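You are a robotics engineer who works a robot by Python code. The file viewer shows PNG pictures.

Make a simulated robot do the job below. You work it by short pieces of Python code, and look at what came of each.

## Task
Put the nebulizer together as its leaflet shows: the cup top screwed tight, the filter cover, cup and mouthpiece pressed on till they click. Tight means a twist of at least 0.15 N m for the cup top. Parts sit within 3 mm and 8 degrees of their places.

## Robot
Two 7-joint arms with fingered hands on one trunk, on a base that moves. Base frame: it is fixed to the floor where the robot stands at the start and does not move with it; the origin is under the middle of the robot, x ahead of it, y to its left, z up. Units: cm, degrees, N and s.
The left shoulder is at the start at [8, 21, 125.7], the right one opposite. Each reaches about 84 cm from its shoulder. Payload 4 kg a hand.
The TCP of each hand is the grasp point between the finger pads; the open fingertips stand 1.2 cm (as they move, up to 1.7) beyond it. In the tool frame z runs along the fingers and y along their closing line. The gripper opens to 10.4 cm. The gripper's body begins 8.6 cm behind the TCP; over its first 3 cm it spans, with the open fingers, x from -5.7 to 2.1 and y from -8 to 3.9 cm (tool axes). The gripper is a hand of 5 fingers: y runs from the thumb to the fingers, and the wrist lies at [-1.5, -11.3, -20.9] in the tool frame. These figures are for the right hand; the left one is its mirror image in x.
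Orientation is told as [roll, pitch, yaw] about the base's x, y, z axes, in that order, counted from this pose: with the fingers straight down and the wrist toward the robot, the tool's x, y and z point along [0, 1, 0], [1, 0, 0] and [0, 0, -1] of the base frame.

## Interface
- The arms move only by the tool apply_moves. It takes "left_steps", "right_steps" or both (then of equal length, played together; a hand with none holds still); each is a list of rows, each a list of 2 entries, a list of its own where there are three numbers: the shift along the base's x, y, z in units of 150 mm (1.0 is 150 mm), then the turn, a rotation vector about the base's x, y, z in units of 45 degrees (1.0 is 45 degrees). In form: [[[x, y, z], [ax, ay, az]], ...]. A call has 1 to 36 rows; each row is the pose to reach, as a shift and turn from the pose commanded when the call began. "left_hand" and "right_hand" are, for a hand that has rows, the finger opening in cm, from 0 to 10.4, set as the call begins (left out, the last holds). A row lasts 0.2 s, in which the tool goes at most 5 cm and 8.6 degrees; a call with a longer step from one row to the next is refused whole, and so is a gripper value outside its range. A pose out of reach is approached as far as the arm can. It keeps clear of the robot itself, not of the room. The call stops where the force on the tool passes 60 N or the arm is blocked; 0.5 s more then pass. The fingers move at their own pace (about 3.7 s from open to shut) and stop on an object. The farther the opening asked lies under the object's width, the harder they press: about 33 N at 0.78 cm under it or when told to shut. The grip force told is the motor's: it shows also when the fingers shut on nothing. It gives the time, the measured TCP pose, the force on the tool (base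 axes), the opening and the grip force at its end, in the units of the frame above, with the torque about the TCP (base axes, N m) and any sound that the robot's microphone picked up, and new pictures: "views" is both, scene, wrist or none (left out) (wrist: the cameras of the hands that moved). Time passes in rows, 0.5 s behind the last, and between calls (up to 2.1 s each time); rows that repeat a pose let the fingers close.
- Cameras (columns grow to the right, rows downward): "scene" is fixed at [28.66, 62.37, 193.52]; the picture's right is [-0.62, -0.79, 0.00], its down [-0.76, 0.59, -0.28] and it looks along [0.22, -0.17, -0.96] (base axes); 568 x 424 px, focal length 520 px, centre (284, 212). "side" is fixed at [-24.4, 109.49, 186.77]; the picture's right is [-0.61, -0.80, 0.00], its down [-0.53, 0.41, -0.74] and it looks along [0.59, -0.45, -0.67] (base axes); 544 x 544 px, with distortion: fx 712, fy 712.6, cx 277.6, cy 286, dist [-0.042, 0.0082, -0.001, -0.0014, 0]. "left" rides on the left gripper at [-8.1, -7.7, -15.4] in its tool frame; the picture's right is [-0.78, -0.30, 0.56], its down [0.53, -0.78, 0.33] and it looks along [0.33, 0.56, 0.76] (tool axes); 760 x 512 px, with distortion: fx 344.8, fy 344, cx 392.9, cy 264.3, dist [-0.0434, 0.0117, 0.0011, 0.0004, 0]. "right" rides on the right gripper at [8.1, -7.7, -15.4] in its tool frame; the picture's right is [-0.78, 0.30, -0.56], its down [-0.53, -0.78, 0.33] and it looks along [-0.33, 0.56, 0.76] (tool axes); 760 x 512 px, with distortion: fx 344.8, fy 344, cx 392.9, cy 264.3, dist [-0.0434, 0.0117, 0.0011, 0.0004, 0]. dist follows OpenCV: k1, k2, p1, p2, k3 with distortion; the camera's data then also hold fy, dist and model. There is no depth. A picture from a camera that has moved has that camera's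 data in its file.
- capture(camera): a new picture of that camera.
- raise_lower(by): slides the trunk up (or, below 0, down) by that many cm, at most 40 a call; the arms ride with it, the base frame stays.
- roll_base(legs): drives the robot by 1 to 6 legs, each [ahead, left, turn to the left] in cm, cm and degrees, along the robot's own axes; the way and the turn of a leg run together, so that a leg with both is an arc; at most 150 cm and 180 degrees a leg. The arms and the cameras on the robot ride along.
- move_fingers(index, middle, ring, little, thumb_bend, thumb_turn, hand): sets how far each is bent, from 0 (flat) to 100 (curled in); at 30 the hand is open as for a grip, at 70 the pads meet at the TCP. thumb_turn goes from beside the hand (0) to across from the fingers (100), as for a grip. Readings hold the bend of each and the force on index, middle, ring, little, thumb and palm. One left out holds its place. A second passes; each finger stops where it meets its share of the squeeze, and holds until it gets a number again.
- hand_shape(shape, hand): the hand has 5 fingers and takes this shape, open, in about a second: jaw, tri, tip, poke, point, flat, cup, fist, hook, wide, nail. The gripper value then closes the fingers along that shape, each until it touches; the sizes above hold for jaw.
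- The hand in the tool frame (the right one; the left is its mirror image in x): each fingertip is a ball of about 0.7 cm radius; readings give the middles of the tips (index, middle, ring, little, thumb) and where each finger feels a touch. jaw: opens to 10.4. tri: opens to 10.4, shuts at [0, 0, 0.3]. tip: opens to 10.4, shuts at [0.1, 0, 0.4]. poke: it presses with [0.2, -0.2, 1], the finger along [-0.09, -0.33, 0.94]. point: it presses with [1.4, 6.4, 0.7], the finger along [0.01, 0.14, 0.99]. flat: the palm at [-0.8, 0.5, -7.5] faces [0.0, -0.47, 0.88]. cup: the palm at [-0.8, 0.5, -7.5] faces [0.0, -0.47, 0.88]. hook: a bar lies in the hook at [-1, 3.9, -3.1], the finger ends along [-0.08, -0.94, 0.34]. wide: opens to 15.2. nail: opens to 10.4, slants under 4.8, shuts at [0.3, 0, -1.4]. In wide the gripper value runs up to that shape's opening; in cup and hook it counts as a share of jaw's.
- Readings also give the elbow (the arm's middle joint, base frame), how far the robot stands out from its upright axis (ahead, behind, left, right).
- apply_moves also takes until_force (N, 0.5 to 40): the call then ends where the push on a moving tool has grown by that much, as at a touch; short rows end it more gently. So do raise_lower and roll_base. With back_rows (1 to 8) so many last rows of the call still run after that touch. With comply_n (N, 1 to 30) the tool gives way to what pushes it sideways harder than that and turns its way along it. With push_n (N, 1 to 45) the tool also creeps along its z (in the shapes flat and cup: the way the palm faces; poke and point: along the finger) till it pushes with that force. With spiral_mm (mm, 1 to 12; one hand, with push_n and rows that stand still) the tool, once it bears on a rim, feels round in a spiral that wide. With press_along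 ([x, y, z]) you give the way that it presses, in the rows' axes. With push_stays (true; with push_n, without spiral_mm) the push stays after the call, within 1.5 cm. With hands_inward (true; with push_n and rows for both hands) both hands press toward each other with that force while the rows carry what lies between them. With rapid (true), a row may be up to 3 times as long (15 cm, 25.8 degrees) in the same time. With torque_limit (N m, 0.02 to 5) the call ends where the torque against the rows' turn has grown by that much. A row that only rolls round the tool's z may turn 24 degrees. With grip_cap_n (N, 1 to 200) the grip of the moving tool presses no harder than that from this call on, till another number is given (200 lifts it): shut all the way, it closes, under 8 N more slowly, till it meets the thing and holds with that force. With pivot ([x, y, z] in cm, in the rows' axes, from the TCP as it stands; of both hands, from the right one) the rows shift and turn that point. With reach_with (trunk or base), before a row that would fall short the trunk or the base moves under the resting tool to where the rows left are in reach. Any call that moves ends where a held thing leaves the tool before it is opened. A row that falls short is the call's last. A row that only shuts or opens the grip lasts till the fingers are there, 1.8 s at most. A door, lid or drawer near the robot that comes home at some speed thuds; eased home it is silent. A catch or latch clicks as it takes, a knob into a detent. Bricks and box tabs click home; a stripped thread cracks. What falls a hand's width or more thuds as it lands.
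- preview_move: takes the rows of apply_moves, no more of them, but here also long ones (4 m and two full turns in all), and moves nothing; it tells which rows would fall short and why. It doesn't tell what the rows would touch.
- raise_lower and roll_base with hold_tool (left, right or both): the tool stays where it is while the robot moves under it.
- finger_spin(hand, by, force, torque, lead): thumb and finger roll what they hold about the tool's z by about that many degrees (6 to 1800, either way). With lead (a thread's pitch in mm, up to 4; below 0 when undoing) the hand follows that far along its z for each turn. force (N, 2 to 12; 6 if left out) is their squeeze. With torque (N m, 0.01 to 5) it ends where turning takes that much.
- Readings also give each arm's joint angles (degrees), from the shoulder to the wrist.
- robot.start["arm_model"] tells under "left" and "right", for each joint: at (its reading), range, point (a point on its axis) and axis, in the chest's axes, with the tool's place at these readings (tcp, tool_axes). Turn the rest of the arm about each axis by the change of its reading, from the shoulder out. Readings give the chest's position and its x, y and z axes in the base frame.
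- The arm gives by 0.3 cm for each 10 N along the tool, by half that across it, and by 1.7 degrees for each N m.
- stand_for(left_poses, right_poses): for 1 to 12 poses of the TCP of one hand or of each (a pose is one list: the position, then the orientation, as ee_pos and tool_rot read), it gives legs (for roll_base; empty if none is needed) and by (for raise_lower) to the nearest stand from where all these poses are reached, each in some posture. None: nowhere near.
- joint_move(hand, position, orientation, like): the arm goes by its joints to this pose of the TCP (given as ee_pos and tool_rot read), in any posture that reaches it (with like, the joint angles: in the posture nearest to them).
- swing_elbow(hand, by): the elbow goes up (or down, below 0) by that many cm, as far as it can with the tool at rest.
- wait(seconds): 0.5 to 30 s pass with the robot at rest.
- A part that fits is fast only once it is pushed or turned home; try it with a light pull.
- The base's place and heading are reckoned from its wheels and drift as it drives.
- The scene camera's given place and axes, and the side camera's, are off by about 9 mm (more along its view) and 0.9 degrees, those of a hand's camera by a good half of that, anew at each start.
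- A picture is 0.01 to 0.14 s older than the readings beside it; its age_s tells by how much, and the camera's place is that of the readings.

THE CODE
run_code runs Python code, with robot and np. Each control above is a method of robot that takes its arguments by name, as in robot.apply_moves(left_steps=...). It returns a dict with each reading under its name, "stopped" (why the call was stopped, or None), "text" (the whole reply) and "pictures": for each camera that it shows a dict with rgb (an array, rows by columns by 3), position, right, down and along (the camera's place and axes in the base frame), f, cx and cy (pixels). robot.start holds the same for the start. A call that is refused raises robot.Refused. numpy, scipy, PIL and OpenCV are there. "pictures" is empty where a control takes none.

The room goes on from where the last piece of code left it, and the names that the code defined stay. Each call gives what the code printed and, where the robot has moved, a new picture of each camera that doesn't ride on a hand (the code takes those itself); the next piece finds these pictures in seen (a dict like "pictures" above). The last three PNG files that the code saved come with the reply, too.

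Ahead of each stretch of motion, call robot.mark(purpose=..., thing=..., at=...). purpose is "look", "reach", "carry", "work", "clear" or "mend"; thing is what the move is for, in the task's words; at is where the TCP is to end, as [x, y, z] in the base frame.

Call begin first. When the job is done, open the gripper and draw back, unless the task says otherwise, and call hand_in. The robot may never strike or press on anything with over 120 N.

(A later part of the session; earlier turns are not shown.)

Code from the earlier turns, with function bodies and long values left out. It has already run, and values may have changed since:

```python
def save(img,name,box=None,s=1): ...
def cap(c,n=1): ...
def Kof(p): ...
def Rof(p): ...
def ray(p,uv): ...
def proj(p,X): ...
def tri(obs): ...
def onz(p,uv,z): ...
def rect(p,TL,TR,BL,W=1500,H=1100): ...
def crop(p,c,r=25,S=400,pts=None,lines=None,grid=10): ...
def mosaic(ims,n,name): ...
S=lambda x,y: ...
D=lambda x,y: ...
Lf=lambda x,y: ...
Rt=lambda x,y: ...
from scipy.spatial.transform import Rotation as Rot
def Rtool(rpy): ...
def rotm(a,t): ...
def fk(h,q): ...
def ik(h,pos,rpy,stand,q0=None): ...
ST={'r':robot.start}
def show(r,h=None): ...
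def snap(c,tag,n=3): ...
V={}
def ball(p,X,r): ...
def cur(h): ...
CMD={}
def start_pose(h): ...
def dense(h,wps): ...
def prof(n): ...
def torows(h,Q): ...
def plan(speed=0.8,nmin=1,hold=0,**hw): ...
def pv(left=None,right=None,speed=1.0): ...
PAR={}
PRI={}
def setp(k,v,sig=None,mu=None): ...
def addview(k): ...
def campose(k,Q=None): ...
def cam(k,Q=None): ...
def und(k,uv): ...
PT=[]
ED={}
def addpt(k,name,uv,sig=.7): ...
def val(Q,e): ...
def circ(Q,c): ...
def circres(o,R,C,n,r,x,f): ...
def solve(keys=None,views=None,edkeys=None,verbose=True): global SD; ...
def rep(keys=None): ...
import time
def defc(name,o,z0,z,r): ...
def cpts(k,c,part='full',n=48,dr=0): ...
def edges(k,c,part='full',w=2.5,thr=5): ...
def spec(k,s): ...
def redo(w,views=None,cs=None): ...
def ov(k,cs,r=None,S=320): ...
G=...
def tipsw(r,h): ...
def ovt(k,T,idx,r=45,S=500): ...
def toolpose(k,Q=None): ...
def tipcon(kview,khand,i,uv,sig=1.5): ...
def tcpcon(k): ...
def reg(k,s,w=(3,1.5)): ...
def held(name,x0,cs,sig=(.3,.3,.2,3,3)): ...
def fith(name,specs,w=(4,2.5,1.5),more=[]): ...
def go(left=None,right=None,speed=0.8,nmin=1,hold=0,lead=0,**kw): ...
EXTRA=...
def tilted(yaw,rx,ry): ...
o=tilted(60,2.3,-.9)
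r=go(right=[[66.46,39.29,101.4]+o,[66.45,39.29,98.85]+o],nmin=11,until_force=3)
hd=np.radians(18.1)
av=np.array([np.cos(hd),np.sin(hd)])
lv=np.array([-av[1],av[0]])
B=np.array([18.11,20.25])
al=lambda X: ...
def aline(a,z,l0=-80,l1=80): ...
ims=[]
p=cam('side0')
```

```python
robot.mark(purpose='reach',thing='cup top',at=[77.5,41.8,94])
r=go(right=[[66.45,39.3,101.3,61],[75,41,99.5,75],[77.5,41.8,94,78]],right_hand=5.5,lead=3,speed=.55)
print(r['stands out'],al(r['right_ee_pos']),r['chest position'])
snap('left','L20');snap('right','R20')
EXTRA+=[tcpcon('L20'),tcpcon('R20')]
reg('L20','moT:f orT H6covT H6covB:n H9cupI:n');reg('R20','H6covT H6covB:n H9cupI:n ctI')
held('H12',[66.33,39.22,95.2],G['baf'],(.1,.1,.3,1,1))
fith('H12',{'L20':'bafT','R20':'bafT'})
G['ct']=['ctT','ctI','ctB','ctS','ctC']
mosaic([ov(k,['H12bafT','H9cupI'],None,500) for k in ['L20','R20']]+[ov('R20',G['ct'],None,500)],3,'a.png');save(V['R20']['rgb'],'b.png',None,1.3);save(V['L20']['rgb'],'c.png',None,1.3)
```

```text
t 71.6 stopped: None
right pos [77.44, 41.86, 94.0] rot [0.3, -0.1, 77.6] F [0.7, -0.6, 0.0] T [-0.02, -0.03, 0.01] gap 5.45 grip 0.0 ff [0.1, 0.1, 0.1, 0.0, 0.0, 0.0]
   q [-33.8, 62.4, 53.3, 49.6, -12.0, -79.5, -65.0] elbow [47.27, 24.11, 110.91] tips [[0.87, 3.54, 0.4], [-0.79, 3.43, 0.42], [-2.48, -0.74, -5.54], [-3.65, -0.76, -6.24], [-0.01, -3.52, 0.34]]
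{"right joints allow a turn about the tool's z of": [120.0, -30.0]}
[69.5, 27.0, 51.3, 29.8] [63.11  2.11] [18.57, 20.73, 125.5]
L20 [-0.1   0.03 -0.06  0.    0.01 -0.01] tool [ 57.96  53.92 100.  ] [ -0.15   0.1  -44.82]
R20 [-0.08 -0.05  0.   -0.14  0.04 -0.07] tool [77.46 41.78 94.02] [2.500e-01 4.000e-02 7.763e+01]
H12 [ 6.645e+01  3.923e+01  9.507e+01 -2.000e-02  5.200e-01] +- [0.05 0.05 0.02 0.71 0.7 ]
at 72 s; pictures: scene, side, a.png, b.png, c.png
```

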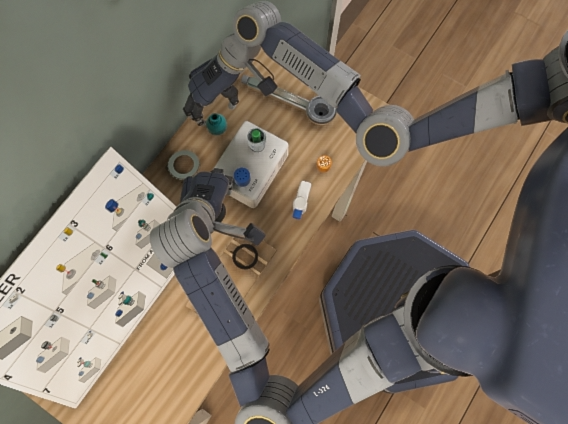

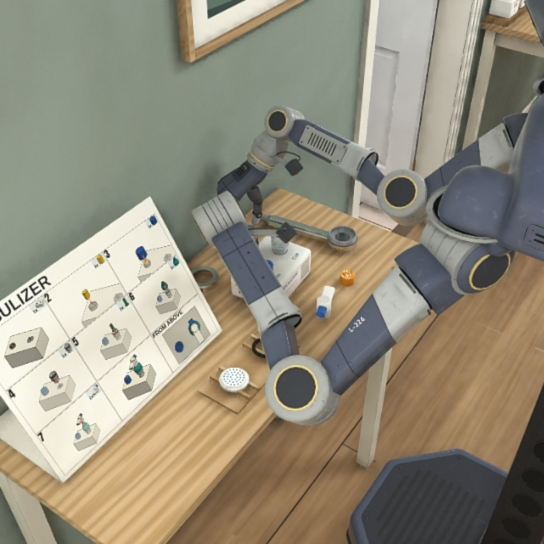

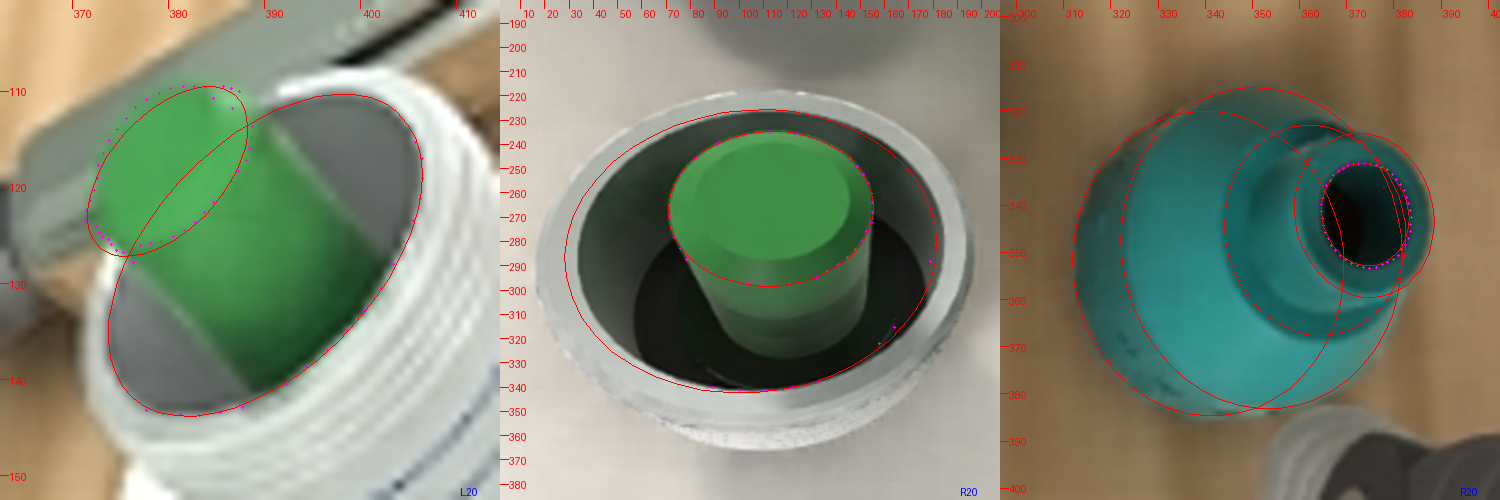

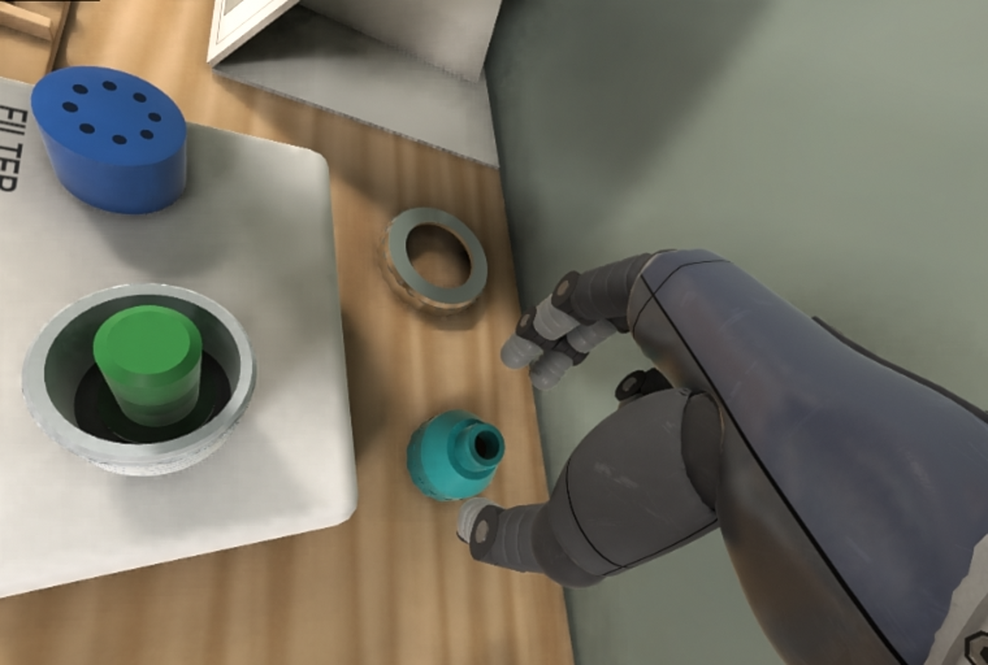

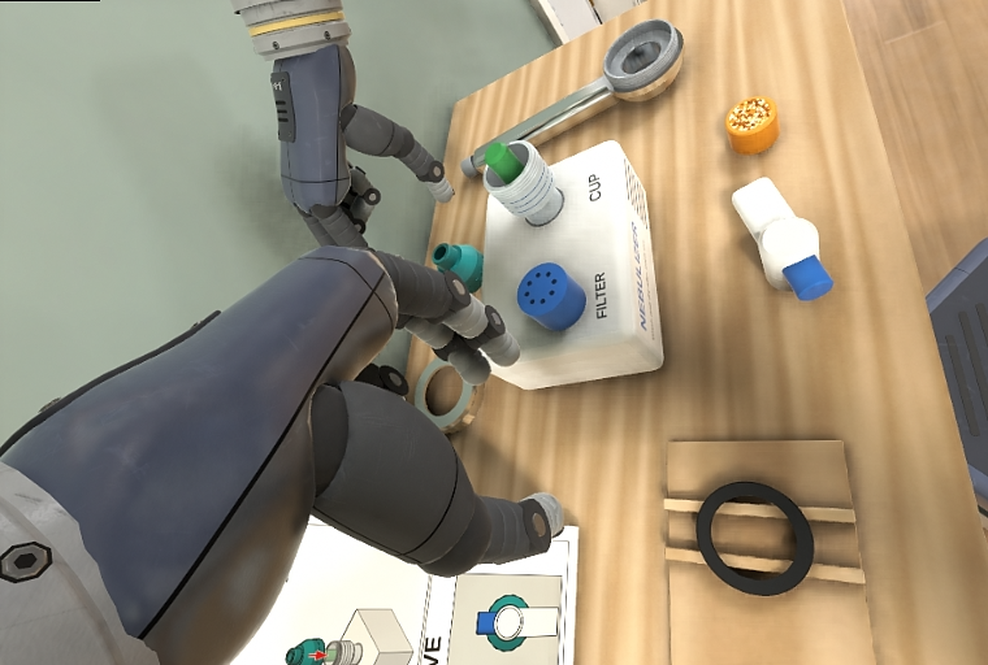

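```python
robot.mark(purpose='reach',thing='cup top',at=[78.38,42.1,87.68])
r=go(right=[[78.3,42.08,91,78],[78.38,42.1,87.68,78]],nmin=8,until_force=4)
print(r['stands out'],al(r['right_ee_pos']))
snap('right','R21');EXTRA+=[tcpcon('R21')];reg('R21','H6covT ctI ctB:n')
T=tipsw(r,'right');mosaic([ovt('R21',T,[0,1,4],90,600),ov('R21',G['ct'],None,600)],2,'a.png')
```

```text
t 75.3 stopped: None
right pos [78.39, 41.98, 87.95] rot [0.3, 0.1, 78.1] F [-0.2, 0.2, 0.1] T [-0.06, 0.04, 0.04] gap 5.45 grip 0.1 ff [0.0, 0.0, 0.0, 0.0, 0.1, 0.0]
   q [-29.4, 59.9, 53.1, 38.4, -9.7, -69.5, -68.0] elbow [48.21, 22.69, 109.66] tips [[0.87, 3.54, 0.4], [-0.79, 3.43, 0.42], [-2.48, -0.74, -5.54], [-3.65, -0.76, -6.24], [-0.01, -3.52, 0.34]]
{"right joints allow a turn about the tool's z of": [110.0, -20.0]}
[70.5, 27.0, 51.3, 29.6] [64.05  1.93]
R21 [ 0.01  0.03 -0.09  0.08 -0.01  0.  ] tool [78.33 42.02 87.8 ] [3.500e-01 4.000e-02 7.816e+01]
at 75 s; pictures: scene, side, a.png
```

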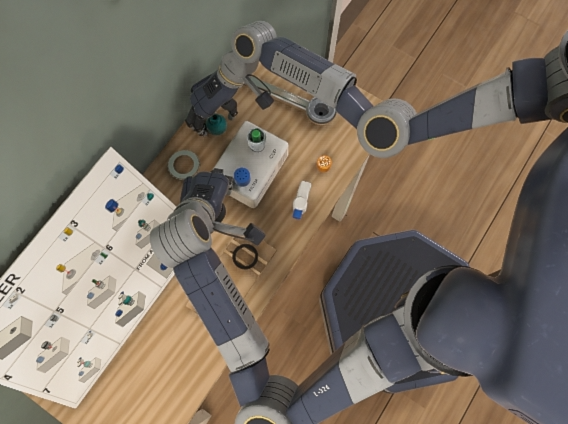

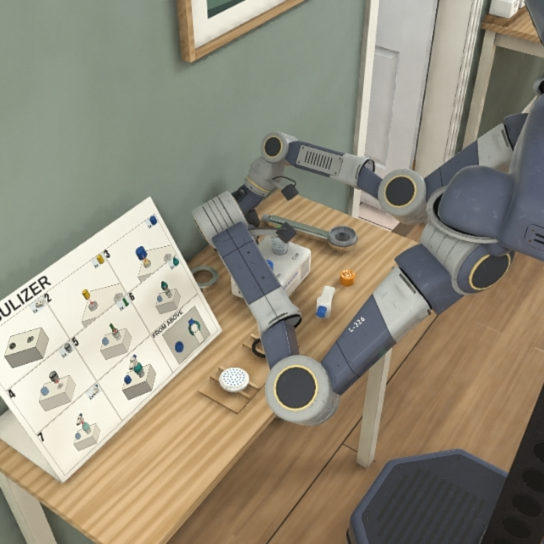

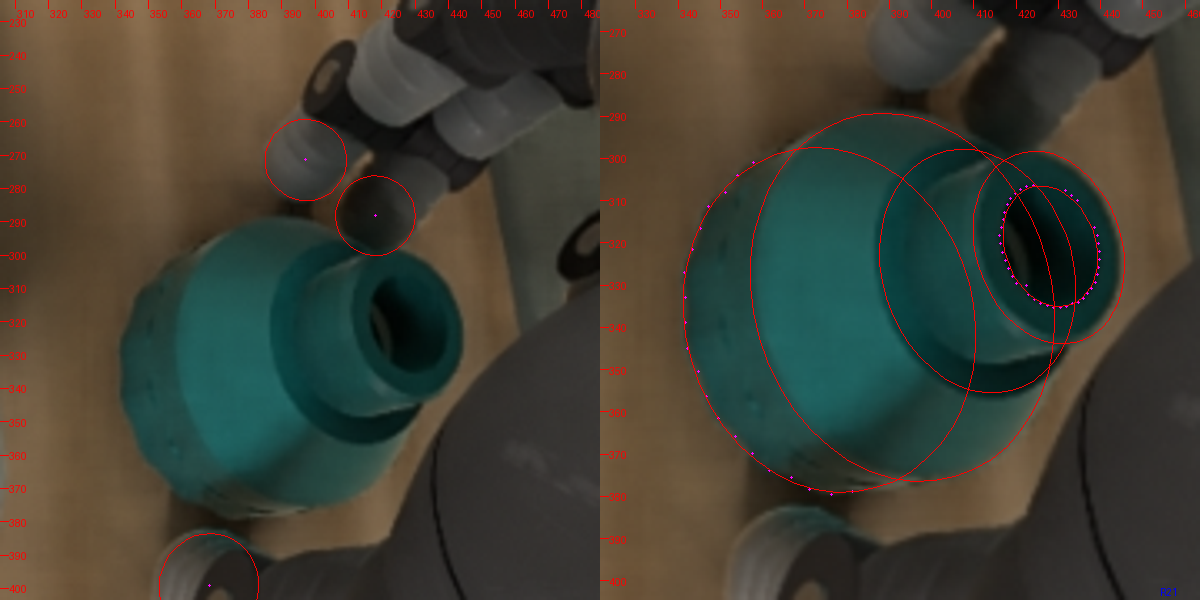

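```python
robot.mark(purpose='reach',thing='cup top',at=[78.42,42.15,87.6])
r=go(right=[[78.42,42.15,87.6,78]],right_hand=0,grip_cap_n=28,hold=5)
snap('right','R22')
if r['right_finger_gap']>2.5 and r['right_finger_force']>10:
    robot.mark(purpose='carry',thing='cup top',at=[66.3,39.35,101.0])
    r=go(right=[[78.2,42.1,91,78],[76,41.5,98.5,90],[70.5,40.3,101.8,118],[66.3,39.35,101.0,140]],speed=.85,hold=2)
    print(r['stands out'])
    snap('left','L23');snap('right','R23')
    EXTRA+=[tcpcon('L23'),tcpcon('R23')]
    mosaic([crop(V['R22'],(385,335),65,500),crop(V['R23'],(385,335),65,500),crop(V['L23'],(375,115),65,500)],3,'a.png');save(V['R23']['rgb'],'b.png',None,1.3)
```

```text
t 77.0 stopped: None
right pos [78.47, 42.08, 87.69] rot [0.3, 0.1, 78.1] F [1.1, 0.5, -0.2] T [0.0, -0.02, 0.01] gap 3.25 grip 19.4 ff [10.9, 12.6, 0.0, 0.0, 23.1, 0.1]
   q [-29.3, 60.0, 53.1, 38.0, -9.8, -69.3, -68.0] elbow [48.33, 22.45, 109.62] tips [[0.89, 2.45, 0.39], [-1.07, 2.47, 0.4], [-2.41, -0.67, -6.06], [-3.57, -0.68, -6.75], [0.01, -2.71, 0.35]]
{'left_mean force': [0.17, 0.04, 0.02], 'right_mean force': [-0.03, 0.16, 0.19], 'right_touch': [[0.73, 2.07, 0.37], [-0.91, 2.14, 0.43], None, None, [-0.12, -2.16, 0.26]], "right joints allow a turn about the tool's z of": [110.0, -20.0]}
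t 80.3 stopped: None
right pos [66.4, 39.31, 101.19] rot [0.2, -0.1, 140.3] F [-0.7, 0.5, -0.2] T [0.01, 0.04, -0.01] gap 3.28 grip 19.5 ff [9.6, 11.5, 0.0, 0.1, 19.5, 0.1]
   q [-40.4, 79.2, 74.9, 48.9, -40.4, -115.6, -120.3] elbow [46.29, 29.21, 119.81] tips [[0.89, 2.45, 0.39], [-0.99, 2.52, 0.38], [-2.5, -0.33, -6.61], [-3.73, -0.45, -7.02], [0.09, -2.67, 0.21]]
{'left_mean force': [-0.21, 0.07, -0.09], 'right_mean force': [0.14, -0.4, -0.34], 'right_touch': [[0.76, 1.99, 0.33], [-0.77, 2.09, 0.38], None, None, [0.06, -2.17, 0.3]], "right joints allow a turn about the tool's z of": [230.0, -40.0]}
[63.6, 27.0, 51.3, 29.9]
at 80 s; pictures: scene, side, a.png, b.png
```

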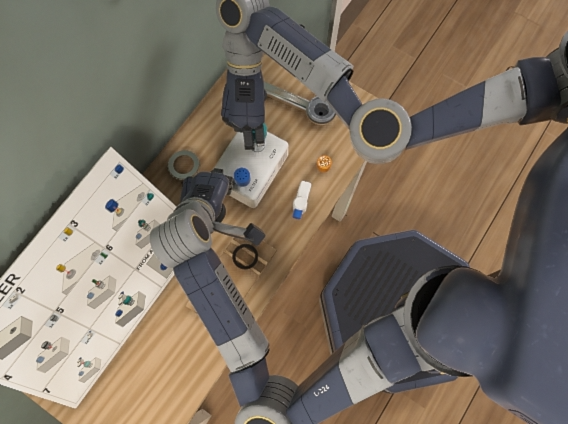

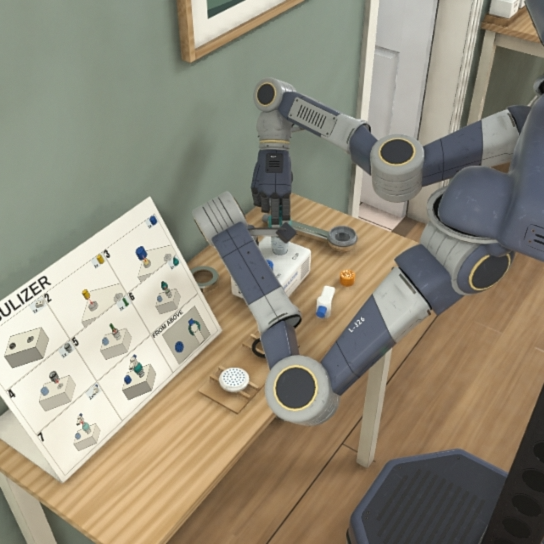

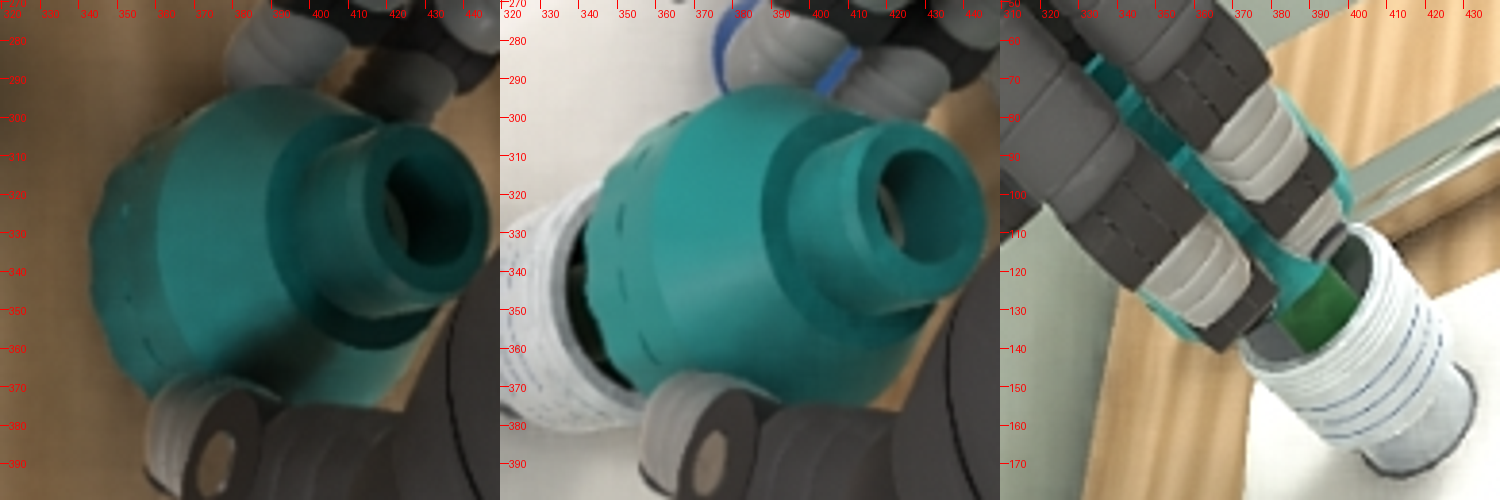

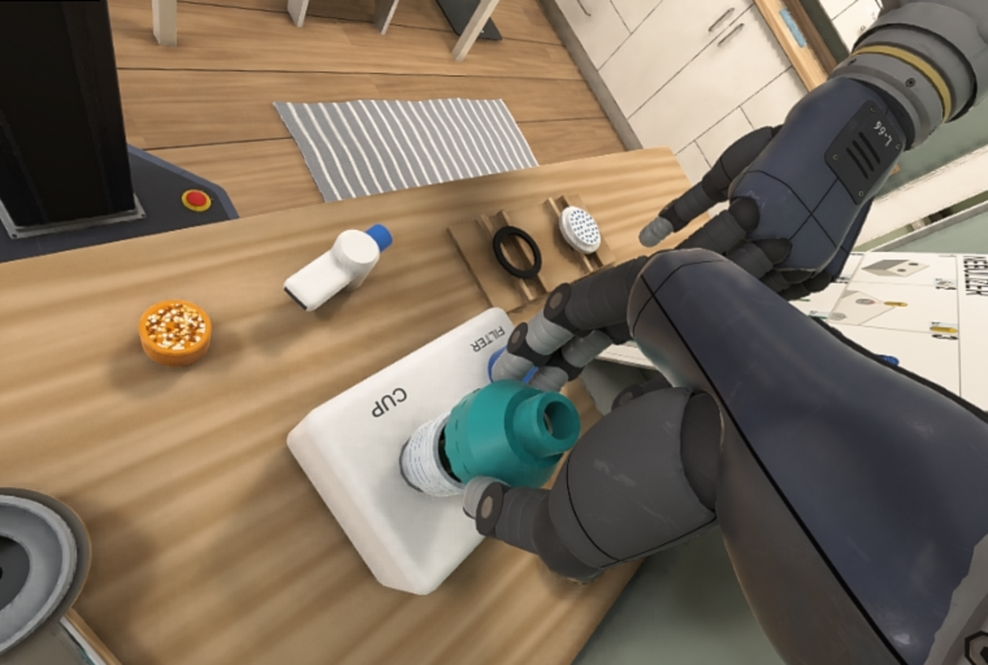

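```python
class Tr(dict):
    def __init__(s,d): super().__init__(d);s.u=set()
    def __getitem__(s,k): s.u.add(k);return super().__getitem__(k)
    def get(s,k,d=None): s.u.add(k);return super().get(k,d)
def solve(keys=None,views=None,edkeys=None,verbose=True,it=6):
    global SD
    keys=keys or list(PAR);ix=dict(zip(keys,np.r_[0,np.cumsum([len(PAR[k]) for k in keys])]));N=sum(len(PAR[k]) for k in keys)
    Bk=[]
    for k,n,u,s in PT:
        if (views is None or k in views) and edkeys is None:
            def g(Q,k=k,n=n,u=u,s=s):
                o,R=campose(k,Q);X=R@(Q[n]-o);return (X[:2]/X[2]-u)*V[k]['f']/s
            Bk.append((g,1,True))
    for (k,c),(xx,uv,w) in ED.items():
        if (views is None or k in views) and (edkeys is None or (k,c) in edkeys) and len(xx):
            Bk.append((lambda Q,k=k,c=c,xx=xx:circres(*campose(k,Q),*circ(Q,c),xx,V[k]['f'])/0.4,w,True))
    Bk+=[(g,1,False) for g in EXTRA];BB=[]
    for g,w,rb in Bk:
        T=Tr(PAR);g(T);d=[k for k in T.u if k in ix]
        if d: BB.append((g,w,rb,d))
    for _ in range(it):
        H=np.zeros((N,N));b=np.zeros(N);cost=0
        for k in keys:
            i=np.arange(len(PAR[k]))+ix[k];H[i,i]+=1/PRI[k][1]**2;b[i]+=(PAR[k]-PRI[k][0])/PRI[k][1]**2
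        for g,w,rb,d in BB:
            r0=np.atleast_1d(g(PAR));J=[];I=[]
            for k in d:
                for j in range(len(PAR[k])):
                    PAR[k][j]+=1e-4;J.append((g(PAR)-r0)/1e-4);PAR[k][j]-=1e-4;I.append(ix[k]+j)
            J=np.array(J);W=w*w*(1/(1+r0**2/2) if rb else np.ones(len(r0)));H[np.ix_(I,I)]+=(J*W)@J.T;b[I]+=(J*W)@r0;cost+=(W*r0**2).sum()
        dx=-np.linalg.solve(H,b)
        for k in keys: PAR[k]=PAR[k]+dx[ix[k]:ix[k]+len(PAR[k])]
    sd_=np.sqrt(np.diag(np.linalg.inv(H)));SD={k:sd_[ix[k]:ix[k]+len(PAR[k])] for k in keys}
    if verbose: print('cost',round(cost,1))
reg('L23','moT:f orT H6covT H6covB:n H9cupI:n cpD:n');reg('R23','moT:f orT orB:n cpD:-60,60 H9cupI:-45,45')
for k in ['R20','R21']: spec(k,'ctT:f ctC:n ctS:n ctB:-60,60')
spec('R20','H9cupI H9cupT:f');spec('L5','ctT:f ctC:n')
redo(4,['R20'],['H9cupI','H9cupT']);redo(2,['R20','R21','L5'],['ctT','ctC','ctS','ctB'])
EXTRA+=[lambda Q:np.r_[(Q['H9'][:2]-Q['cport'])/.04,(Q['H9'][2]-Q['zc'])/.05,Q['H9'][3:]/.5],lambda Q:np.r_[(Q['H6'][:2]-Q['fport'])/.04,(Q['H6'][2]-Q['zc'])/.05,Q['H6'][3:]/.5]]
t=time.time();solve(it=4);redo(1.5);solve(it=3);print(time.time()-t)
rep([k for k in PAR if k[:2] not in('p_','v_') and not(k[0]=='H' and k not in('H6','H9','H12'))])
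tp=toolpose('R23')[0];print(tp,toolpose('R21')[0])
held('H13',[tp[0]+.08,tp[1]-.06,tp[2]-(87.7-86.35)],G['ct'],(.3,.3,.1,2,2))
fith('H13',{'R23':'ctI ctT:f ctC:n ctS:-50,75 ctB:-45,45'})
mosaic([ov(k,['H13'+c for c in G['ct']]+['H9cupI','cpD'],None,700) for k in ['L23','R23']],2,'a.png')
```

```text
L23 [-0.1   0.04 -0.07 -0.01 -0.   -0.01] tool [ 57.95  53.94 100.  ] [ -0.16   0.09 -44.84]
R23 [-0.   -0.06  0.   -0.02 -0.02 -0.01] tool [ 66.15  39.29 101.16] [  0.27  -0.16 140.26]
cost 709.1
cost 687.3
7.807626485824585
ex_left [ 0.03  0.08  0.58  0.04 -0.   -0.2 ] +- [0.04 0.03 0.05 0.05 0.05 0.05]
ex_right [-0.11 -0.02  0.88 -0.03 -0.41  0.54] +- [0.04 0.03 0.05 0.05 0.05 0.05]
ex_scene [ 0.26  0.14 -0.17 -0.21 -0.24  0.02] +- [0.45 0.44 0.2  0.23 0.23 0.13]
ex_side [ 0.15  0.45 -0.67 -0.06 -0.19  0.02] +- [0.47 0.41 0.37 0.16 0.19 0.14]
pre [ 0.22  0.03 -0.03] +- [0.07 0.09 0.09]
zt [86.28] +- [0.05]
zc [93.26] +- [0.04]
filter [46.58 45.25] +- [0.03 0.03]
cover [59.36 52.98] +- [0.03 0.03]
cup [57.17 21.55] +- [0.03 0.03]
baffle [58.46 15.02] +- [0.04 0.03]
ctop [78.45 42.02] +- [0.04 0.03]
mouth [51.79 39.34] +- [0.02 0.02]
fport [62.27 46.2 ] +- [0.03 0.02]
cport [66.38 39.24] +- [0.03 0.02]
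orange [56.15 29.08] +- [0.03 0.03]
h_filT [1.84] +- [0.02]
r_filT [0.78] +- [0.01]
h_covT [2.39] +- [0.01]
r_covT [1.64] +- [0.]
h_fpT [0.78] +- [0.01]
r_fpT [1.3] +- [0.01]
r_fpI [0.86] +- [0.01]
h_fpH [0.01] +- [0.07]
r_fpH [0.37] +- [0.02]
r_cpD [1.57] +- [0.]
h_cpN [1.] +- [0.5]
r_cpN [0.3] +- [0.3]
h_cupT [4.55] +- [0.02]
r_cupT [1.87] +- [0.]
r_cupI [1.58] +- [0.]
r_cupB [1.42] +- [0.02]
h_cupS [1.73] +- [0.04]
r_cupS [1.91] +- [0.02]
h_cupN [4.07] +- [0.02]
r_cupN [0.26] +- [0.01]
h_bafT [3.95] +- [0.03]
r_bafT [0.8] +- [0.]
r_bafB [1.2] +- [0.01]
h_ctT [4.36] +- [0.02]
r_ctT [0.99] +- [0.01]
r_ctI [0.68] +- [0.01]
r_ctB [2.24] +- [0.02]
h_moT [3.55] +- [0.01]
r_moT [1.46] +- [0.]
h_orT [2.04] +- [0.01]
r_orT [1.59] +- [0.]
H6 [ 6.226e+01  4.621e+01  9.326e+01 -6.000e-02 -5.000e-02] +- [0.02 0.02 0.05 0.19 0.17]
h_cupF [1.79] +- [0.04]
H9 [ 6.638e+01  3.926e+01  9.329e+01  2.000e-02 -1.200e-01] +- [0.03 0.03 0.05 0.27 0.27]
h_ctS [1.81] +- [0.03]
h_ctC [3.11] +- [0.04]
r_ctC [1.48] +- [0.02]
H12 [6.641e+01 3.927e+01 9.510e+01 1.000e-02 1.600e-01] +- [0.05 0.05 0.05 0.71 0.71]
[ 66.21516857  39.29926476 101.147453  ] [78.35634725 41.99920094 87.8137877 ]
H13 [ 6.640e+01  3.933e+01  9.970e+01 -2.400e-01 -2.000e-02] +- [0.04 0.03 0.04 0.52 0.42]
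at 80 s; pictures: a.png
```

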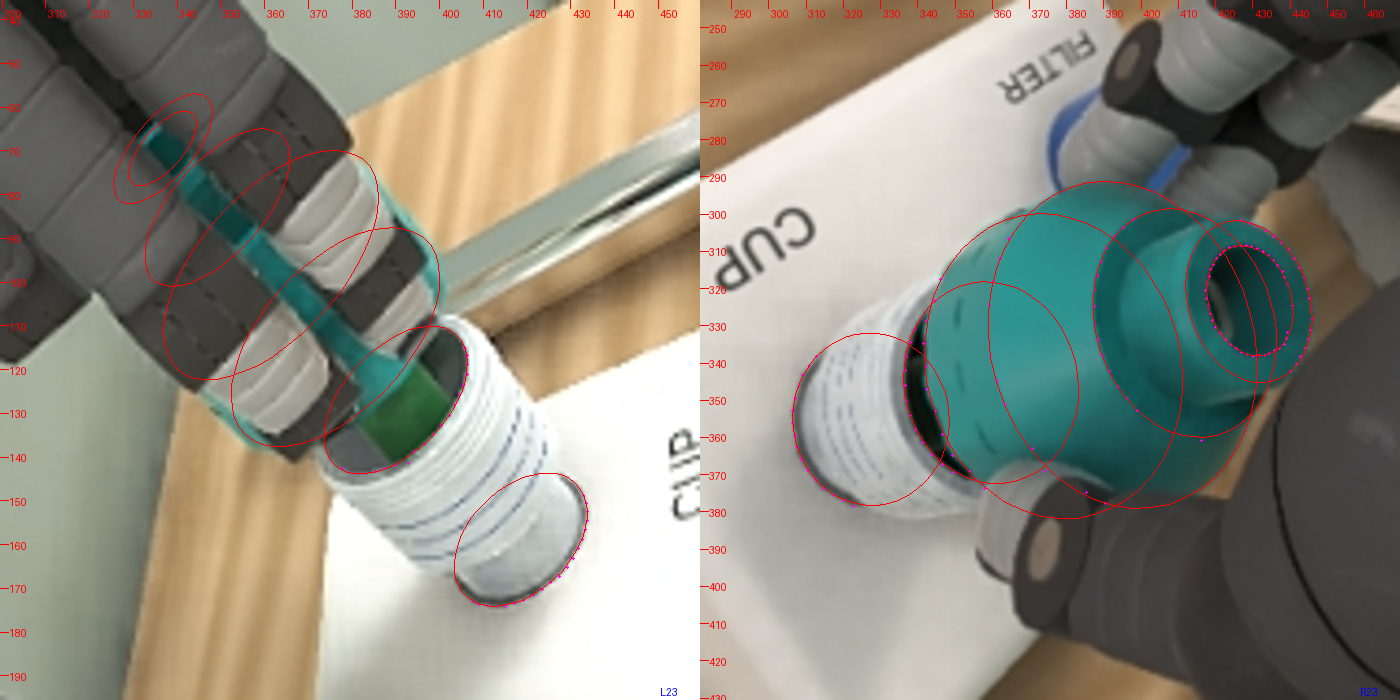

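```python
robot.mark(purpose='carry',thing='cup top',at=[66.28,39.27,98.3])
r=go(right=[[66.28,39.27,100.2,140],[66.28,39.27,97.9,140]],nmin=14,until_force=3)
snap('left','L24');snap('right','R24');EXTRA+=[tcpcon('L24'),tcpcon('R24')]
reg('L24','moT:f orT H6covT H6covB:n cpD:n');reg('R24','moT:f orT orB:n cpD:-60,60')
tp=toolpose('R24')[0]
held('H14',[tp[0]+.15,tp[1],tp[2]-1.45],G['ct'],(.3,.3,.1,2,2))
fith('H14',{'R24':'ctI ctT:f ctC:n ctS:-50,75 ctB:-45,45'})
mosaic([ov(k,['H14'+c for c in G['ct']]+['cpD'],None,600) for k in ['L24','R24']],2,'a.png')
```

```text
t 83.4 stopped: stopped in row 13 (right hand): the force on the tool changed by as much as was asked; the commanded pose now lies on the row's line, as far along as the tool got
right pos [66.23, 39.12, 98.67] rot [0.3, -0.2, 140.3] F [-0.4, -2.3, 1.3] T [0.01, 0.0, 0.01] gap 3.28 grip 23.9 ff [12.7, 12.1, 0.1, 0.0, 23.9, 0.1]
   q [-40.1, 76.4, 75.1, 48.4, -39.0, -113.6, -121.2] elbow [45.9, 28.42, 117.98] tips [[0.89, 2.45, 0.39], [-0.97, 2.51, 0.36], [-2.5, -0.33, -6.61], [-3.73, -0.45, -7.02], [0.03, -2.69, 0.32]]
{'right_touch': [[0.66, 2.05, 0.43], [-0.96, 2.1, 0.36], None, None, [-0.09, -2.29, 0.34]], "right joints allow a turn about the tool's z of": [240.0, -40.0], 'stopped in row 13 (right hand)': "the force on the tool changed by as much as was asked; the commanded pose now lies on the row's line, as far along as the tool got"}
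L24 [-0.07  0.04  0.09 -0.02  0.05  0.05] tool [57.9  53.91 99.99] [ -0.16   0.13 -44.82]
R24 [ 0.01  0.02 -0.04 -0.05 -0.01  0.03] tool [66.15 39.12 98.67] [ 3.2000e-01 -9.0000e-02  1.4023e+02]
H14 [66.37 39.21 97.23  0.26  0.17] +- [0.04 0.03 0.04 0.54 0.41]
at 83 s; pictures: scene, side, a.png
```

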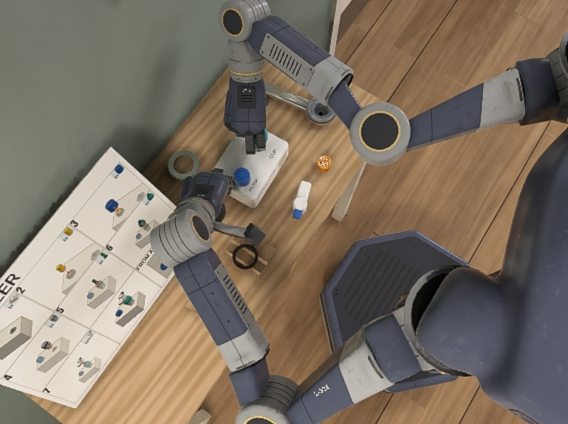

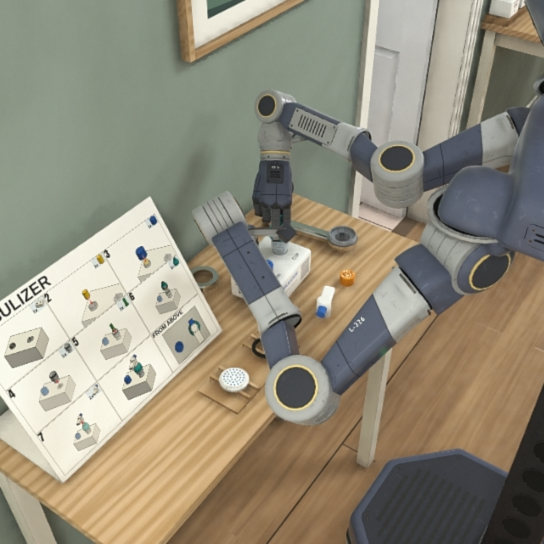

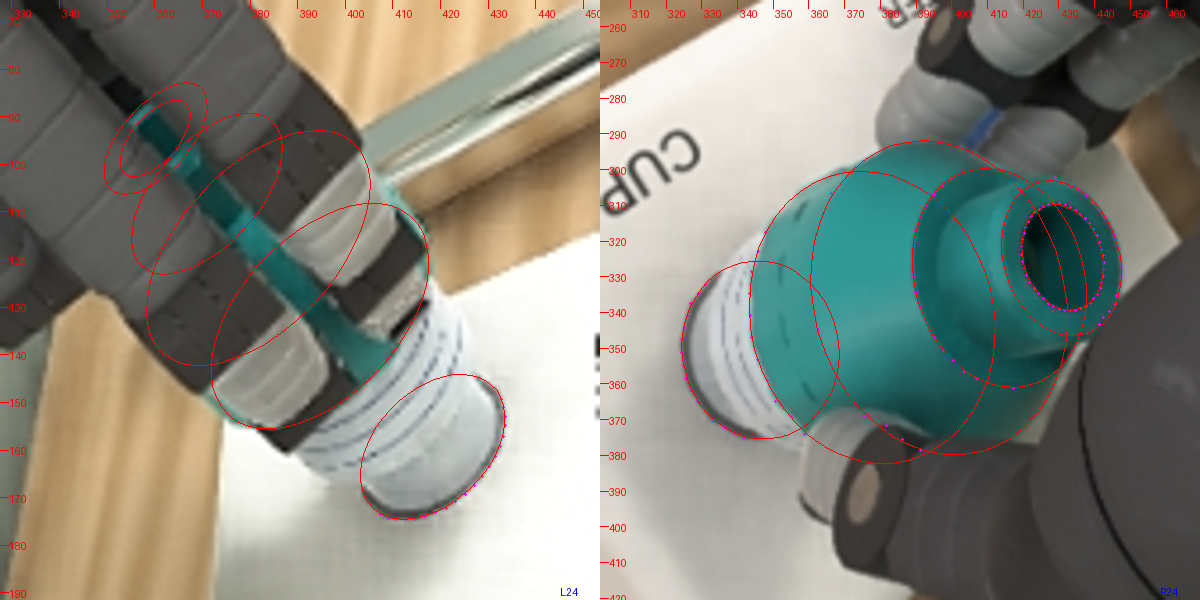

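```python
steps=[3,6]+[8.4]*18+[7,6,6,6,6,5,5,4,3,2]
A=np.cumsum(steps);print(A[-1],len(A))
rows=[[[0,0,0],[0,0,-a/45]] for a in A]
pr=robot.preview_move(right_steps=rows);print(pr['text'])
if 'every row' in pr['text']:
    robot.mark(purpose='work',thing='cup top',at=[66.4,39.3,98.4])
    r=robot.apply_moves(right_steps=rows,pivot=[0.15,0.05,0],push_n=4,torque_limit=0.2);CMD['right']=None;show(r,'right')
    snap('left','L25');snap('right','R25');EXTRA+=[tcpcon('L25'),tcpcon('R25')]
    save(V['R25']['rgb'],'a.png',None,1.3);save(V['L25']['rgb'],'b.png',None,1.3)
```

```text
210.20000000000005 30
every row is in reach
right fingertips at the last pose, as now bent (base frame): [[68.0, 37.2, 98.2], [66.2, 36.5, 98.2], [63.8, 38.7, 105.2], [62.6, 38.4, 105.6], [65.4, 41.7, 98.3]]
t 89.7 stopped: None
right pos [66.72, 39.4, 98.47] rot [0.6, -0.1, -70.3] F [2.7, 3.6, 4.0] T [-0.01, 0.01, 0.0] gap 3.11 grip 28.4 ff [14.3, 14.6, 0.0, 0.1, 28.7, 0.0]
   q [-59.9, 76.5, 71.7, 41.1, -103.2, -102.2, 105.3] elbow [36.84, 31.63, 118.01] tips [[0.92, 2.37, 0.38], [-0.9, 2.48, 0.45], [-2.5, -0.33, -6.61], [-3.73, -0.45, -7.02], [0.03, -2.69, 0.32]]
{'right_touch': [[0.76, 1.98, 0.45], [-0.94, 2.13, 0.38], None, None, [-0.11, -2.35, 0.3]], "right joints allow a turn about the tool's z of": [30.0, -250.0]}
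at 90 s; pictures: scene, side, a.png, b.png
```

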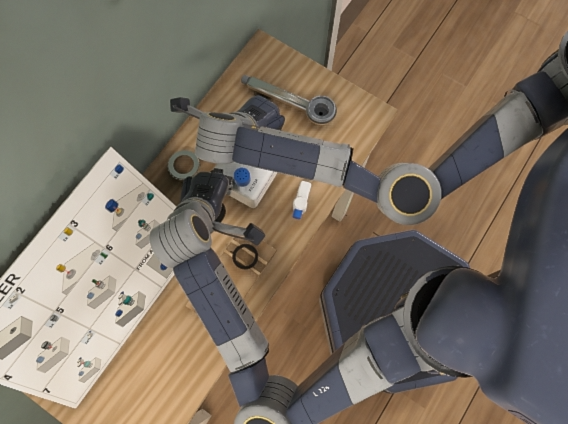

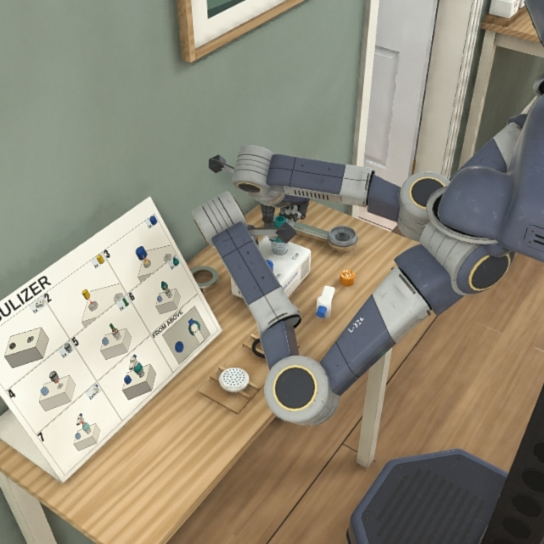

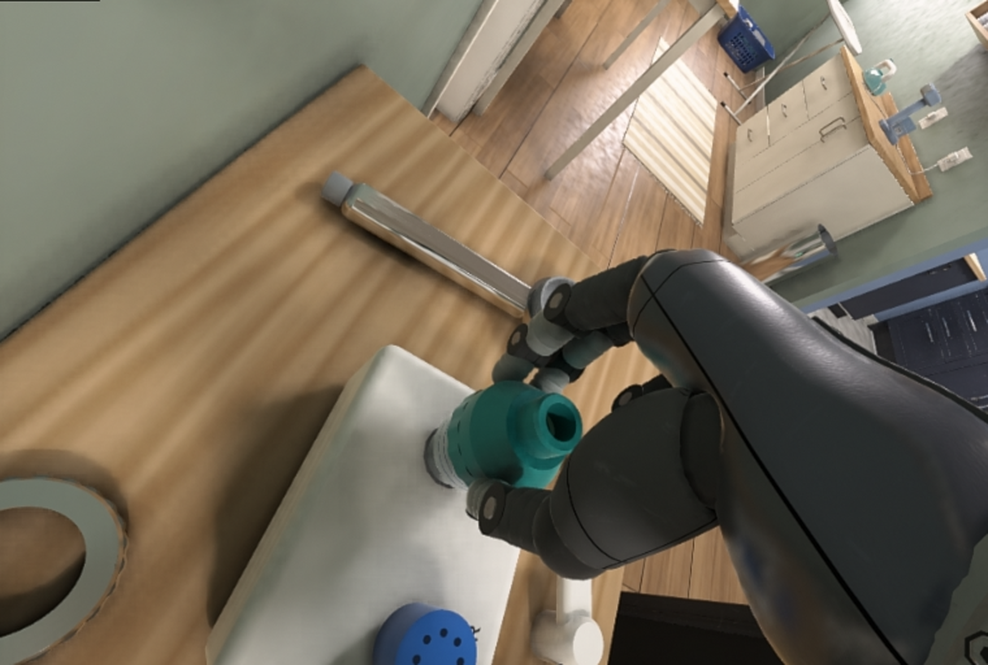

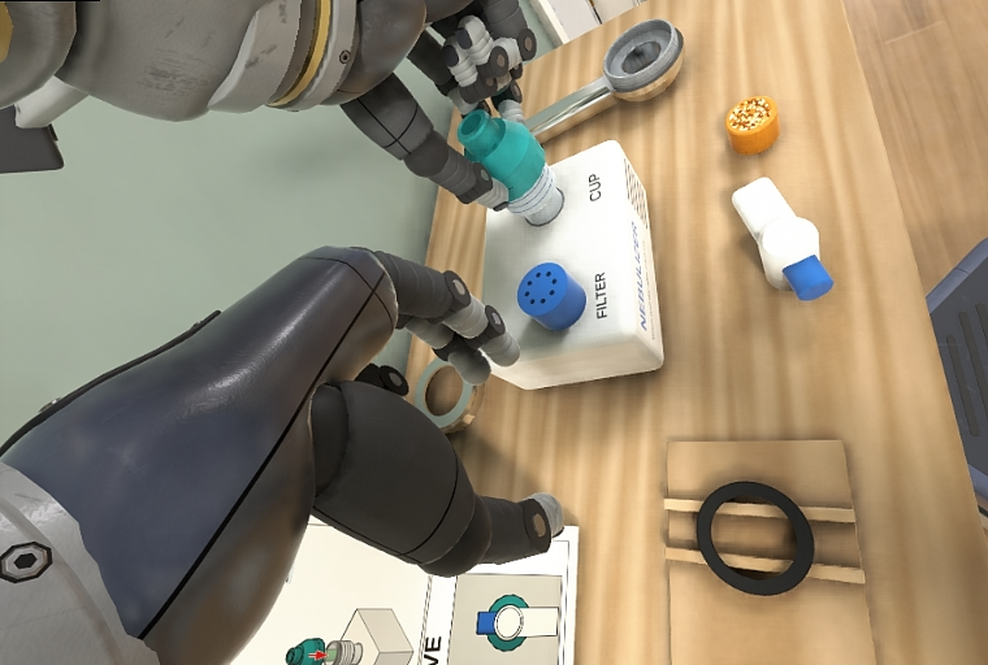

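```python
reg('L25','moT:f orT H6covT H6covB:n cpD:n');reg('R25','H6covT cpD:-60,60')
tp=toolpose('R25')[0]
held('H15',[66.38,39.25,tp[2]-1.45],G['ct'],(.3,.3,.2,2,2))
fith('H15',{'R25':'ctI ctT:f ctC:n ctS:-50,75 ctB:-45,45','L25':'ctI ctT:f ctB:20,80'})
mosaic([ov(k,['H15'+c for c in G['ct']]+['cpD'],None,600) for k in ['L25','R25']],2,'a.png')
```

```text
L25 [-0.07  0.04  0.08 -0.03  0.05  0.04] tool [57.91 53.95 99.98] [ -0.17   0.12 -44.83]
R25 [ 0.06  0.01  0.    0.   -0.06  0.01] tool [66.62 39.31 98.49] [ 6.200e-01 -6.000e-02 -7.026e+01]
H15 [66.37 39.34 97.08 -0.35  0.18] +- [0.03 0.03 0.02 0.46 0.42]
at 90 s; pictures: a.png
```

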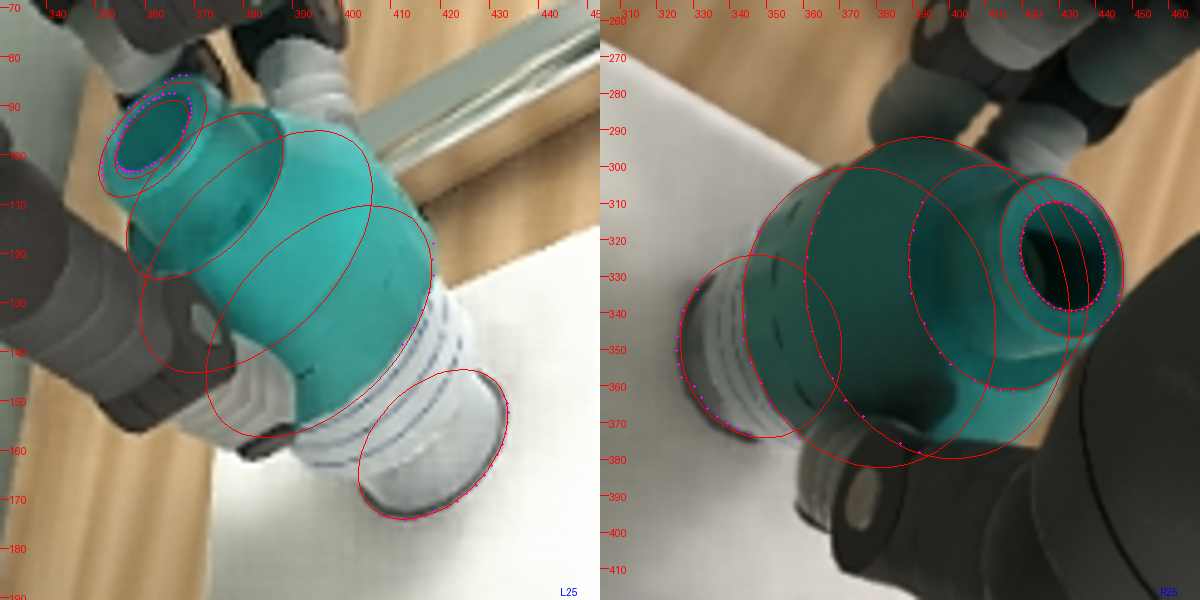

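```python
robot.mark(purpose='work',thing='cup top',at=[66.28,39.23,98.3])
sh=[-0.2/15,-0.03/15,0.05/15]
A=np.cumsum([6,12,16,18,18,18,18,18,18,18,16,12,8,4]);print(A[-1])
rows=[[[0,0,0],[0,0,0]]]*2+[[sh,[0,0,0]]]*2+[[sh,[0,0,a/45]] for a in A]
r=robot.apply_moves(right_steps=rows,right_hand=5.8);show(r,'right')
snap('right','R26');EXTRA+=[tcpcon('R26')];reg('R26','moT:f orT orB:n cpD:-60,60')
held('H16',[66.38,39.25,97.08],G['ct'],(.1,.1,.1,1,1))
fith('H16',{'R26':'ctI ctT:f ctC:n ctS:-50,75 ctB:-45,45'})
```

```text
200
t 95.6 stopped: None
right pos [66.5, 39.16, 98.39] rot [0.2, 0.1, 129.6] F [0.3, -0.7, 0.2] T [0.02, -0.03, 0.02] gap 5.77 grip 0.0 ff [0.0, 0.0, 0.0, 0.0, 0.0, 0.0]
   q [-41.3, 70.2, 65.7, 55.6, -25.2, -113.5, -110.1] elbow [45.19, 27.91, 114.38] tips [[0.83, 3.59, 0.42], [-0.94, 3.58, 0.37], [-2.55, -0.78, -5.53], [-3.59, -0.73, -6.14], [-0.18, -3.76, 0.3]]
{"right joints allow a turn about the tool's z of": [230.0, -50.0]}
R26 [-0.01  0.04  0.02  0.03 -0.03 -0.01] tool [66.32 39.14 98.4 ] [  0.25   0.16 129.66]
H16 [6.639e+01 3.920e+01 9.713e+01 1.200e-01 3.000e-02] +- [0.03 0.03 0.04 0.41 0.38]
at 96 s; pictures: scene, side
```

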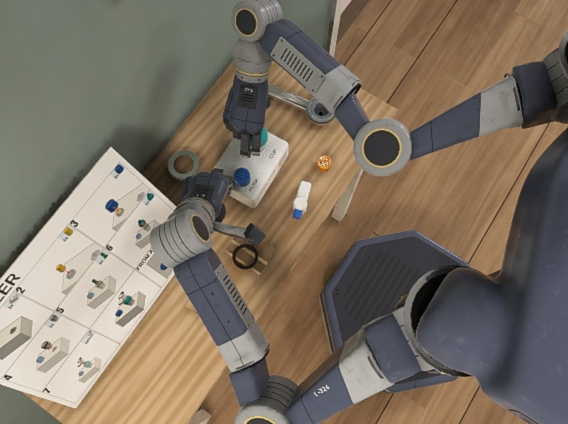

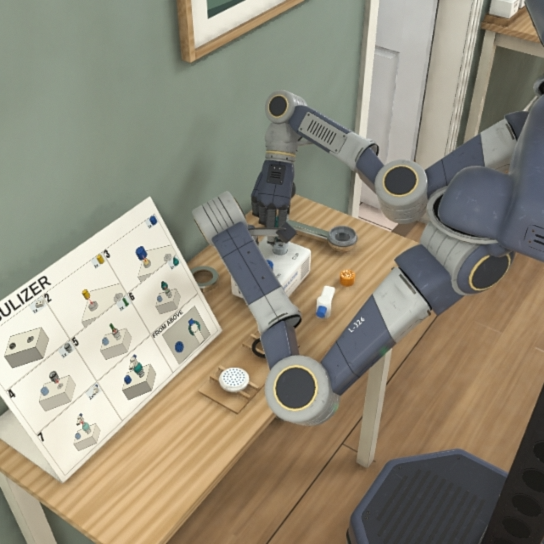

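```python
robot.mark(purpose='work',thing='cup top',at=[66.3,39.25,98.3])
r=robot.apply_moves(right_steps=[[[-0.12/15,0.06/15,0],[0,0,0]]]*6,right_hand=0,grip_cap_n=28);show(r,'right')
snap('right','R27');snap('left','L27')
A=np.cumsum([3]+[5.5]*35)
r=robot.apply_moves(right_steps=[[[0,0,0],[0,0,-a/45]] for a in A],pivot=[0.13,0.0,0],push_n=5,torque_limit=0.2);show(r,'right')
snap('left','L28');snap('right','R28');EXTRA+=[tcpcon('L28'),tcpcon('R28')]
save(V['R28']['rgb'],'a.png',None,1.3);save(V['L28']['rgb'],'b.png',None,1.3)
```

```text
t 97.3 stopped: None
right pos [66.2, 39.15, 98.46] rot [0.2, 0.0, 129.5] F [-0.5, 0.8, 1.2] T [0.04, 0.02, 0.03] gap 3.51 grip 19.1 ff [8.7, 10.4, 0.0, 0.0, 18.4, 0.1]
   q [-41.5, 70.1, 65.8, 55.9, -25.1, -113.5, -110.1] elbow [45.23, 27.86, 114.4] tips [[0.85, 2.38, 0.37], [-0.89, 2.48, 0.41], [-2.52, -0.71, -6.1], [-3.62, -0.78, -6.72], [-0.04, -2.71, 0.29]]
{'left_mean force': [-0.09, 0.09, 0.22], 'right_mean force': [-0.35, 0.5, 0.54], 'right_touch': [[0.78, 1.97, 0.5], [-0.99, 2.09, 0.55], None, None, [0.02, -2.26, 0.35]], "right joints allow a turn about the tool's z of": [230.0, -60.0]}
t 104.9 stopped: None
right pos [66.54, 39.32, 98.18] rot [0.6, -0.4, -65.7] F [0.7, 2.7, 5.2] T [-0.01, 0.01, 0.02] gap 3.23 grip 27.8 ff [13.2, 15.0, 0.1, 0.0, 29.1, 0.0]
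   q [-61.2, 73.1, 65.3, 44.6, -97.6, -101.8, 99.9] elbow [36.1, 31.29, 115.97] tips [[0.74, 2.3, 0.42], [-0.79, 2.45, 0.4], [-2.56, -0.44, -6.43], [-3.72, -0.67, -7.11], [0.13, -2.68, 0.29]]
{'right_touch': [[0.63, 2.0, 0.48], [-0.77, 2.04, 0.46], None, None, [0.01, -2.3, 0.26]], "right joints allow a turn about the tool's z of": [30.0, -250.0]}
at 105 s; pictures: scene, side, a.png, b.png
```

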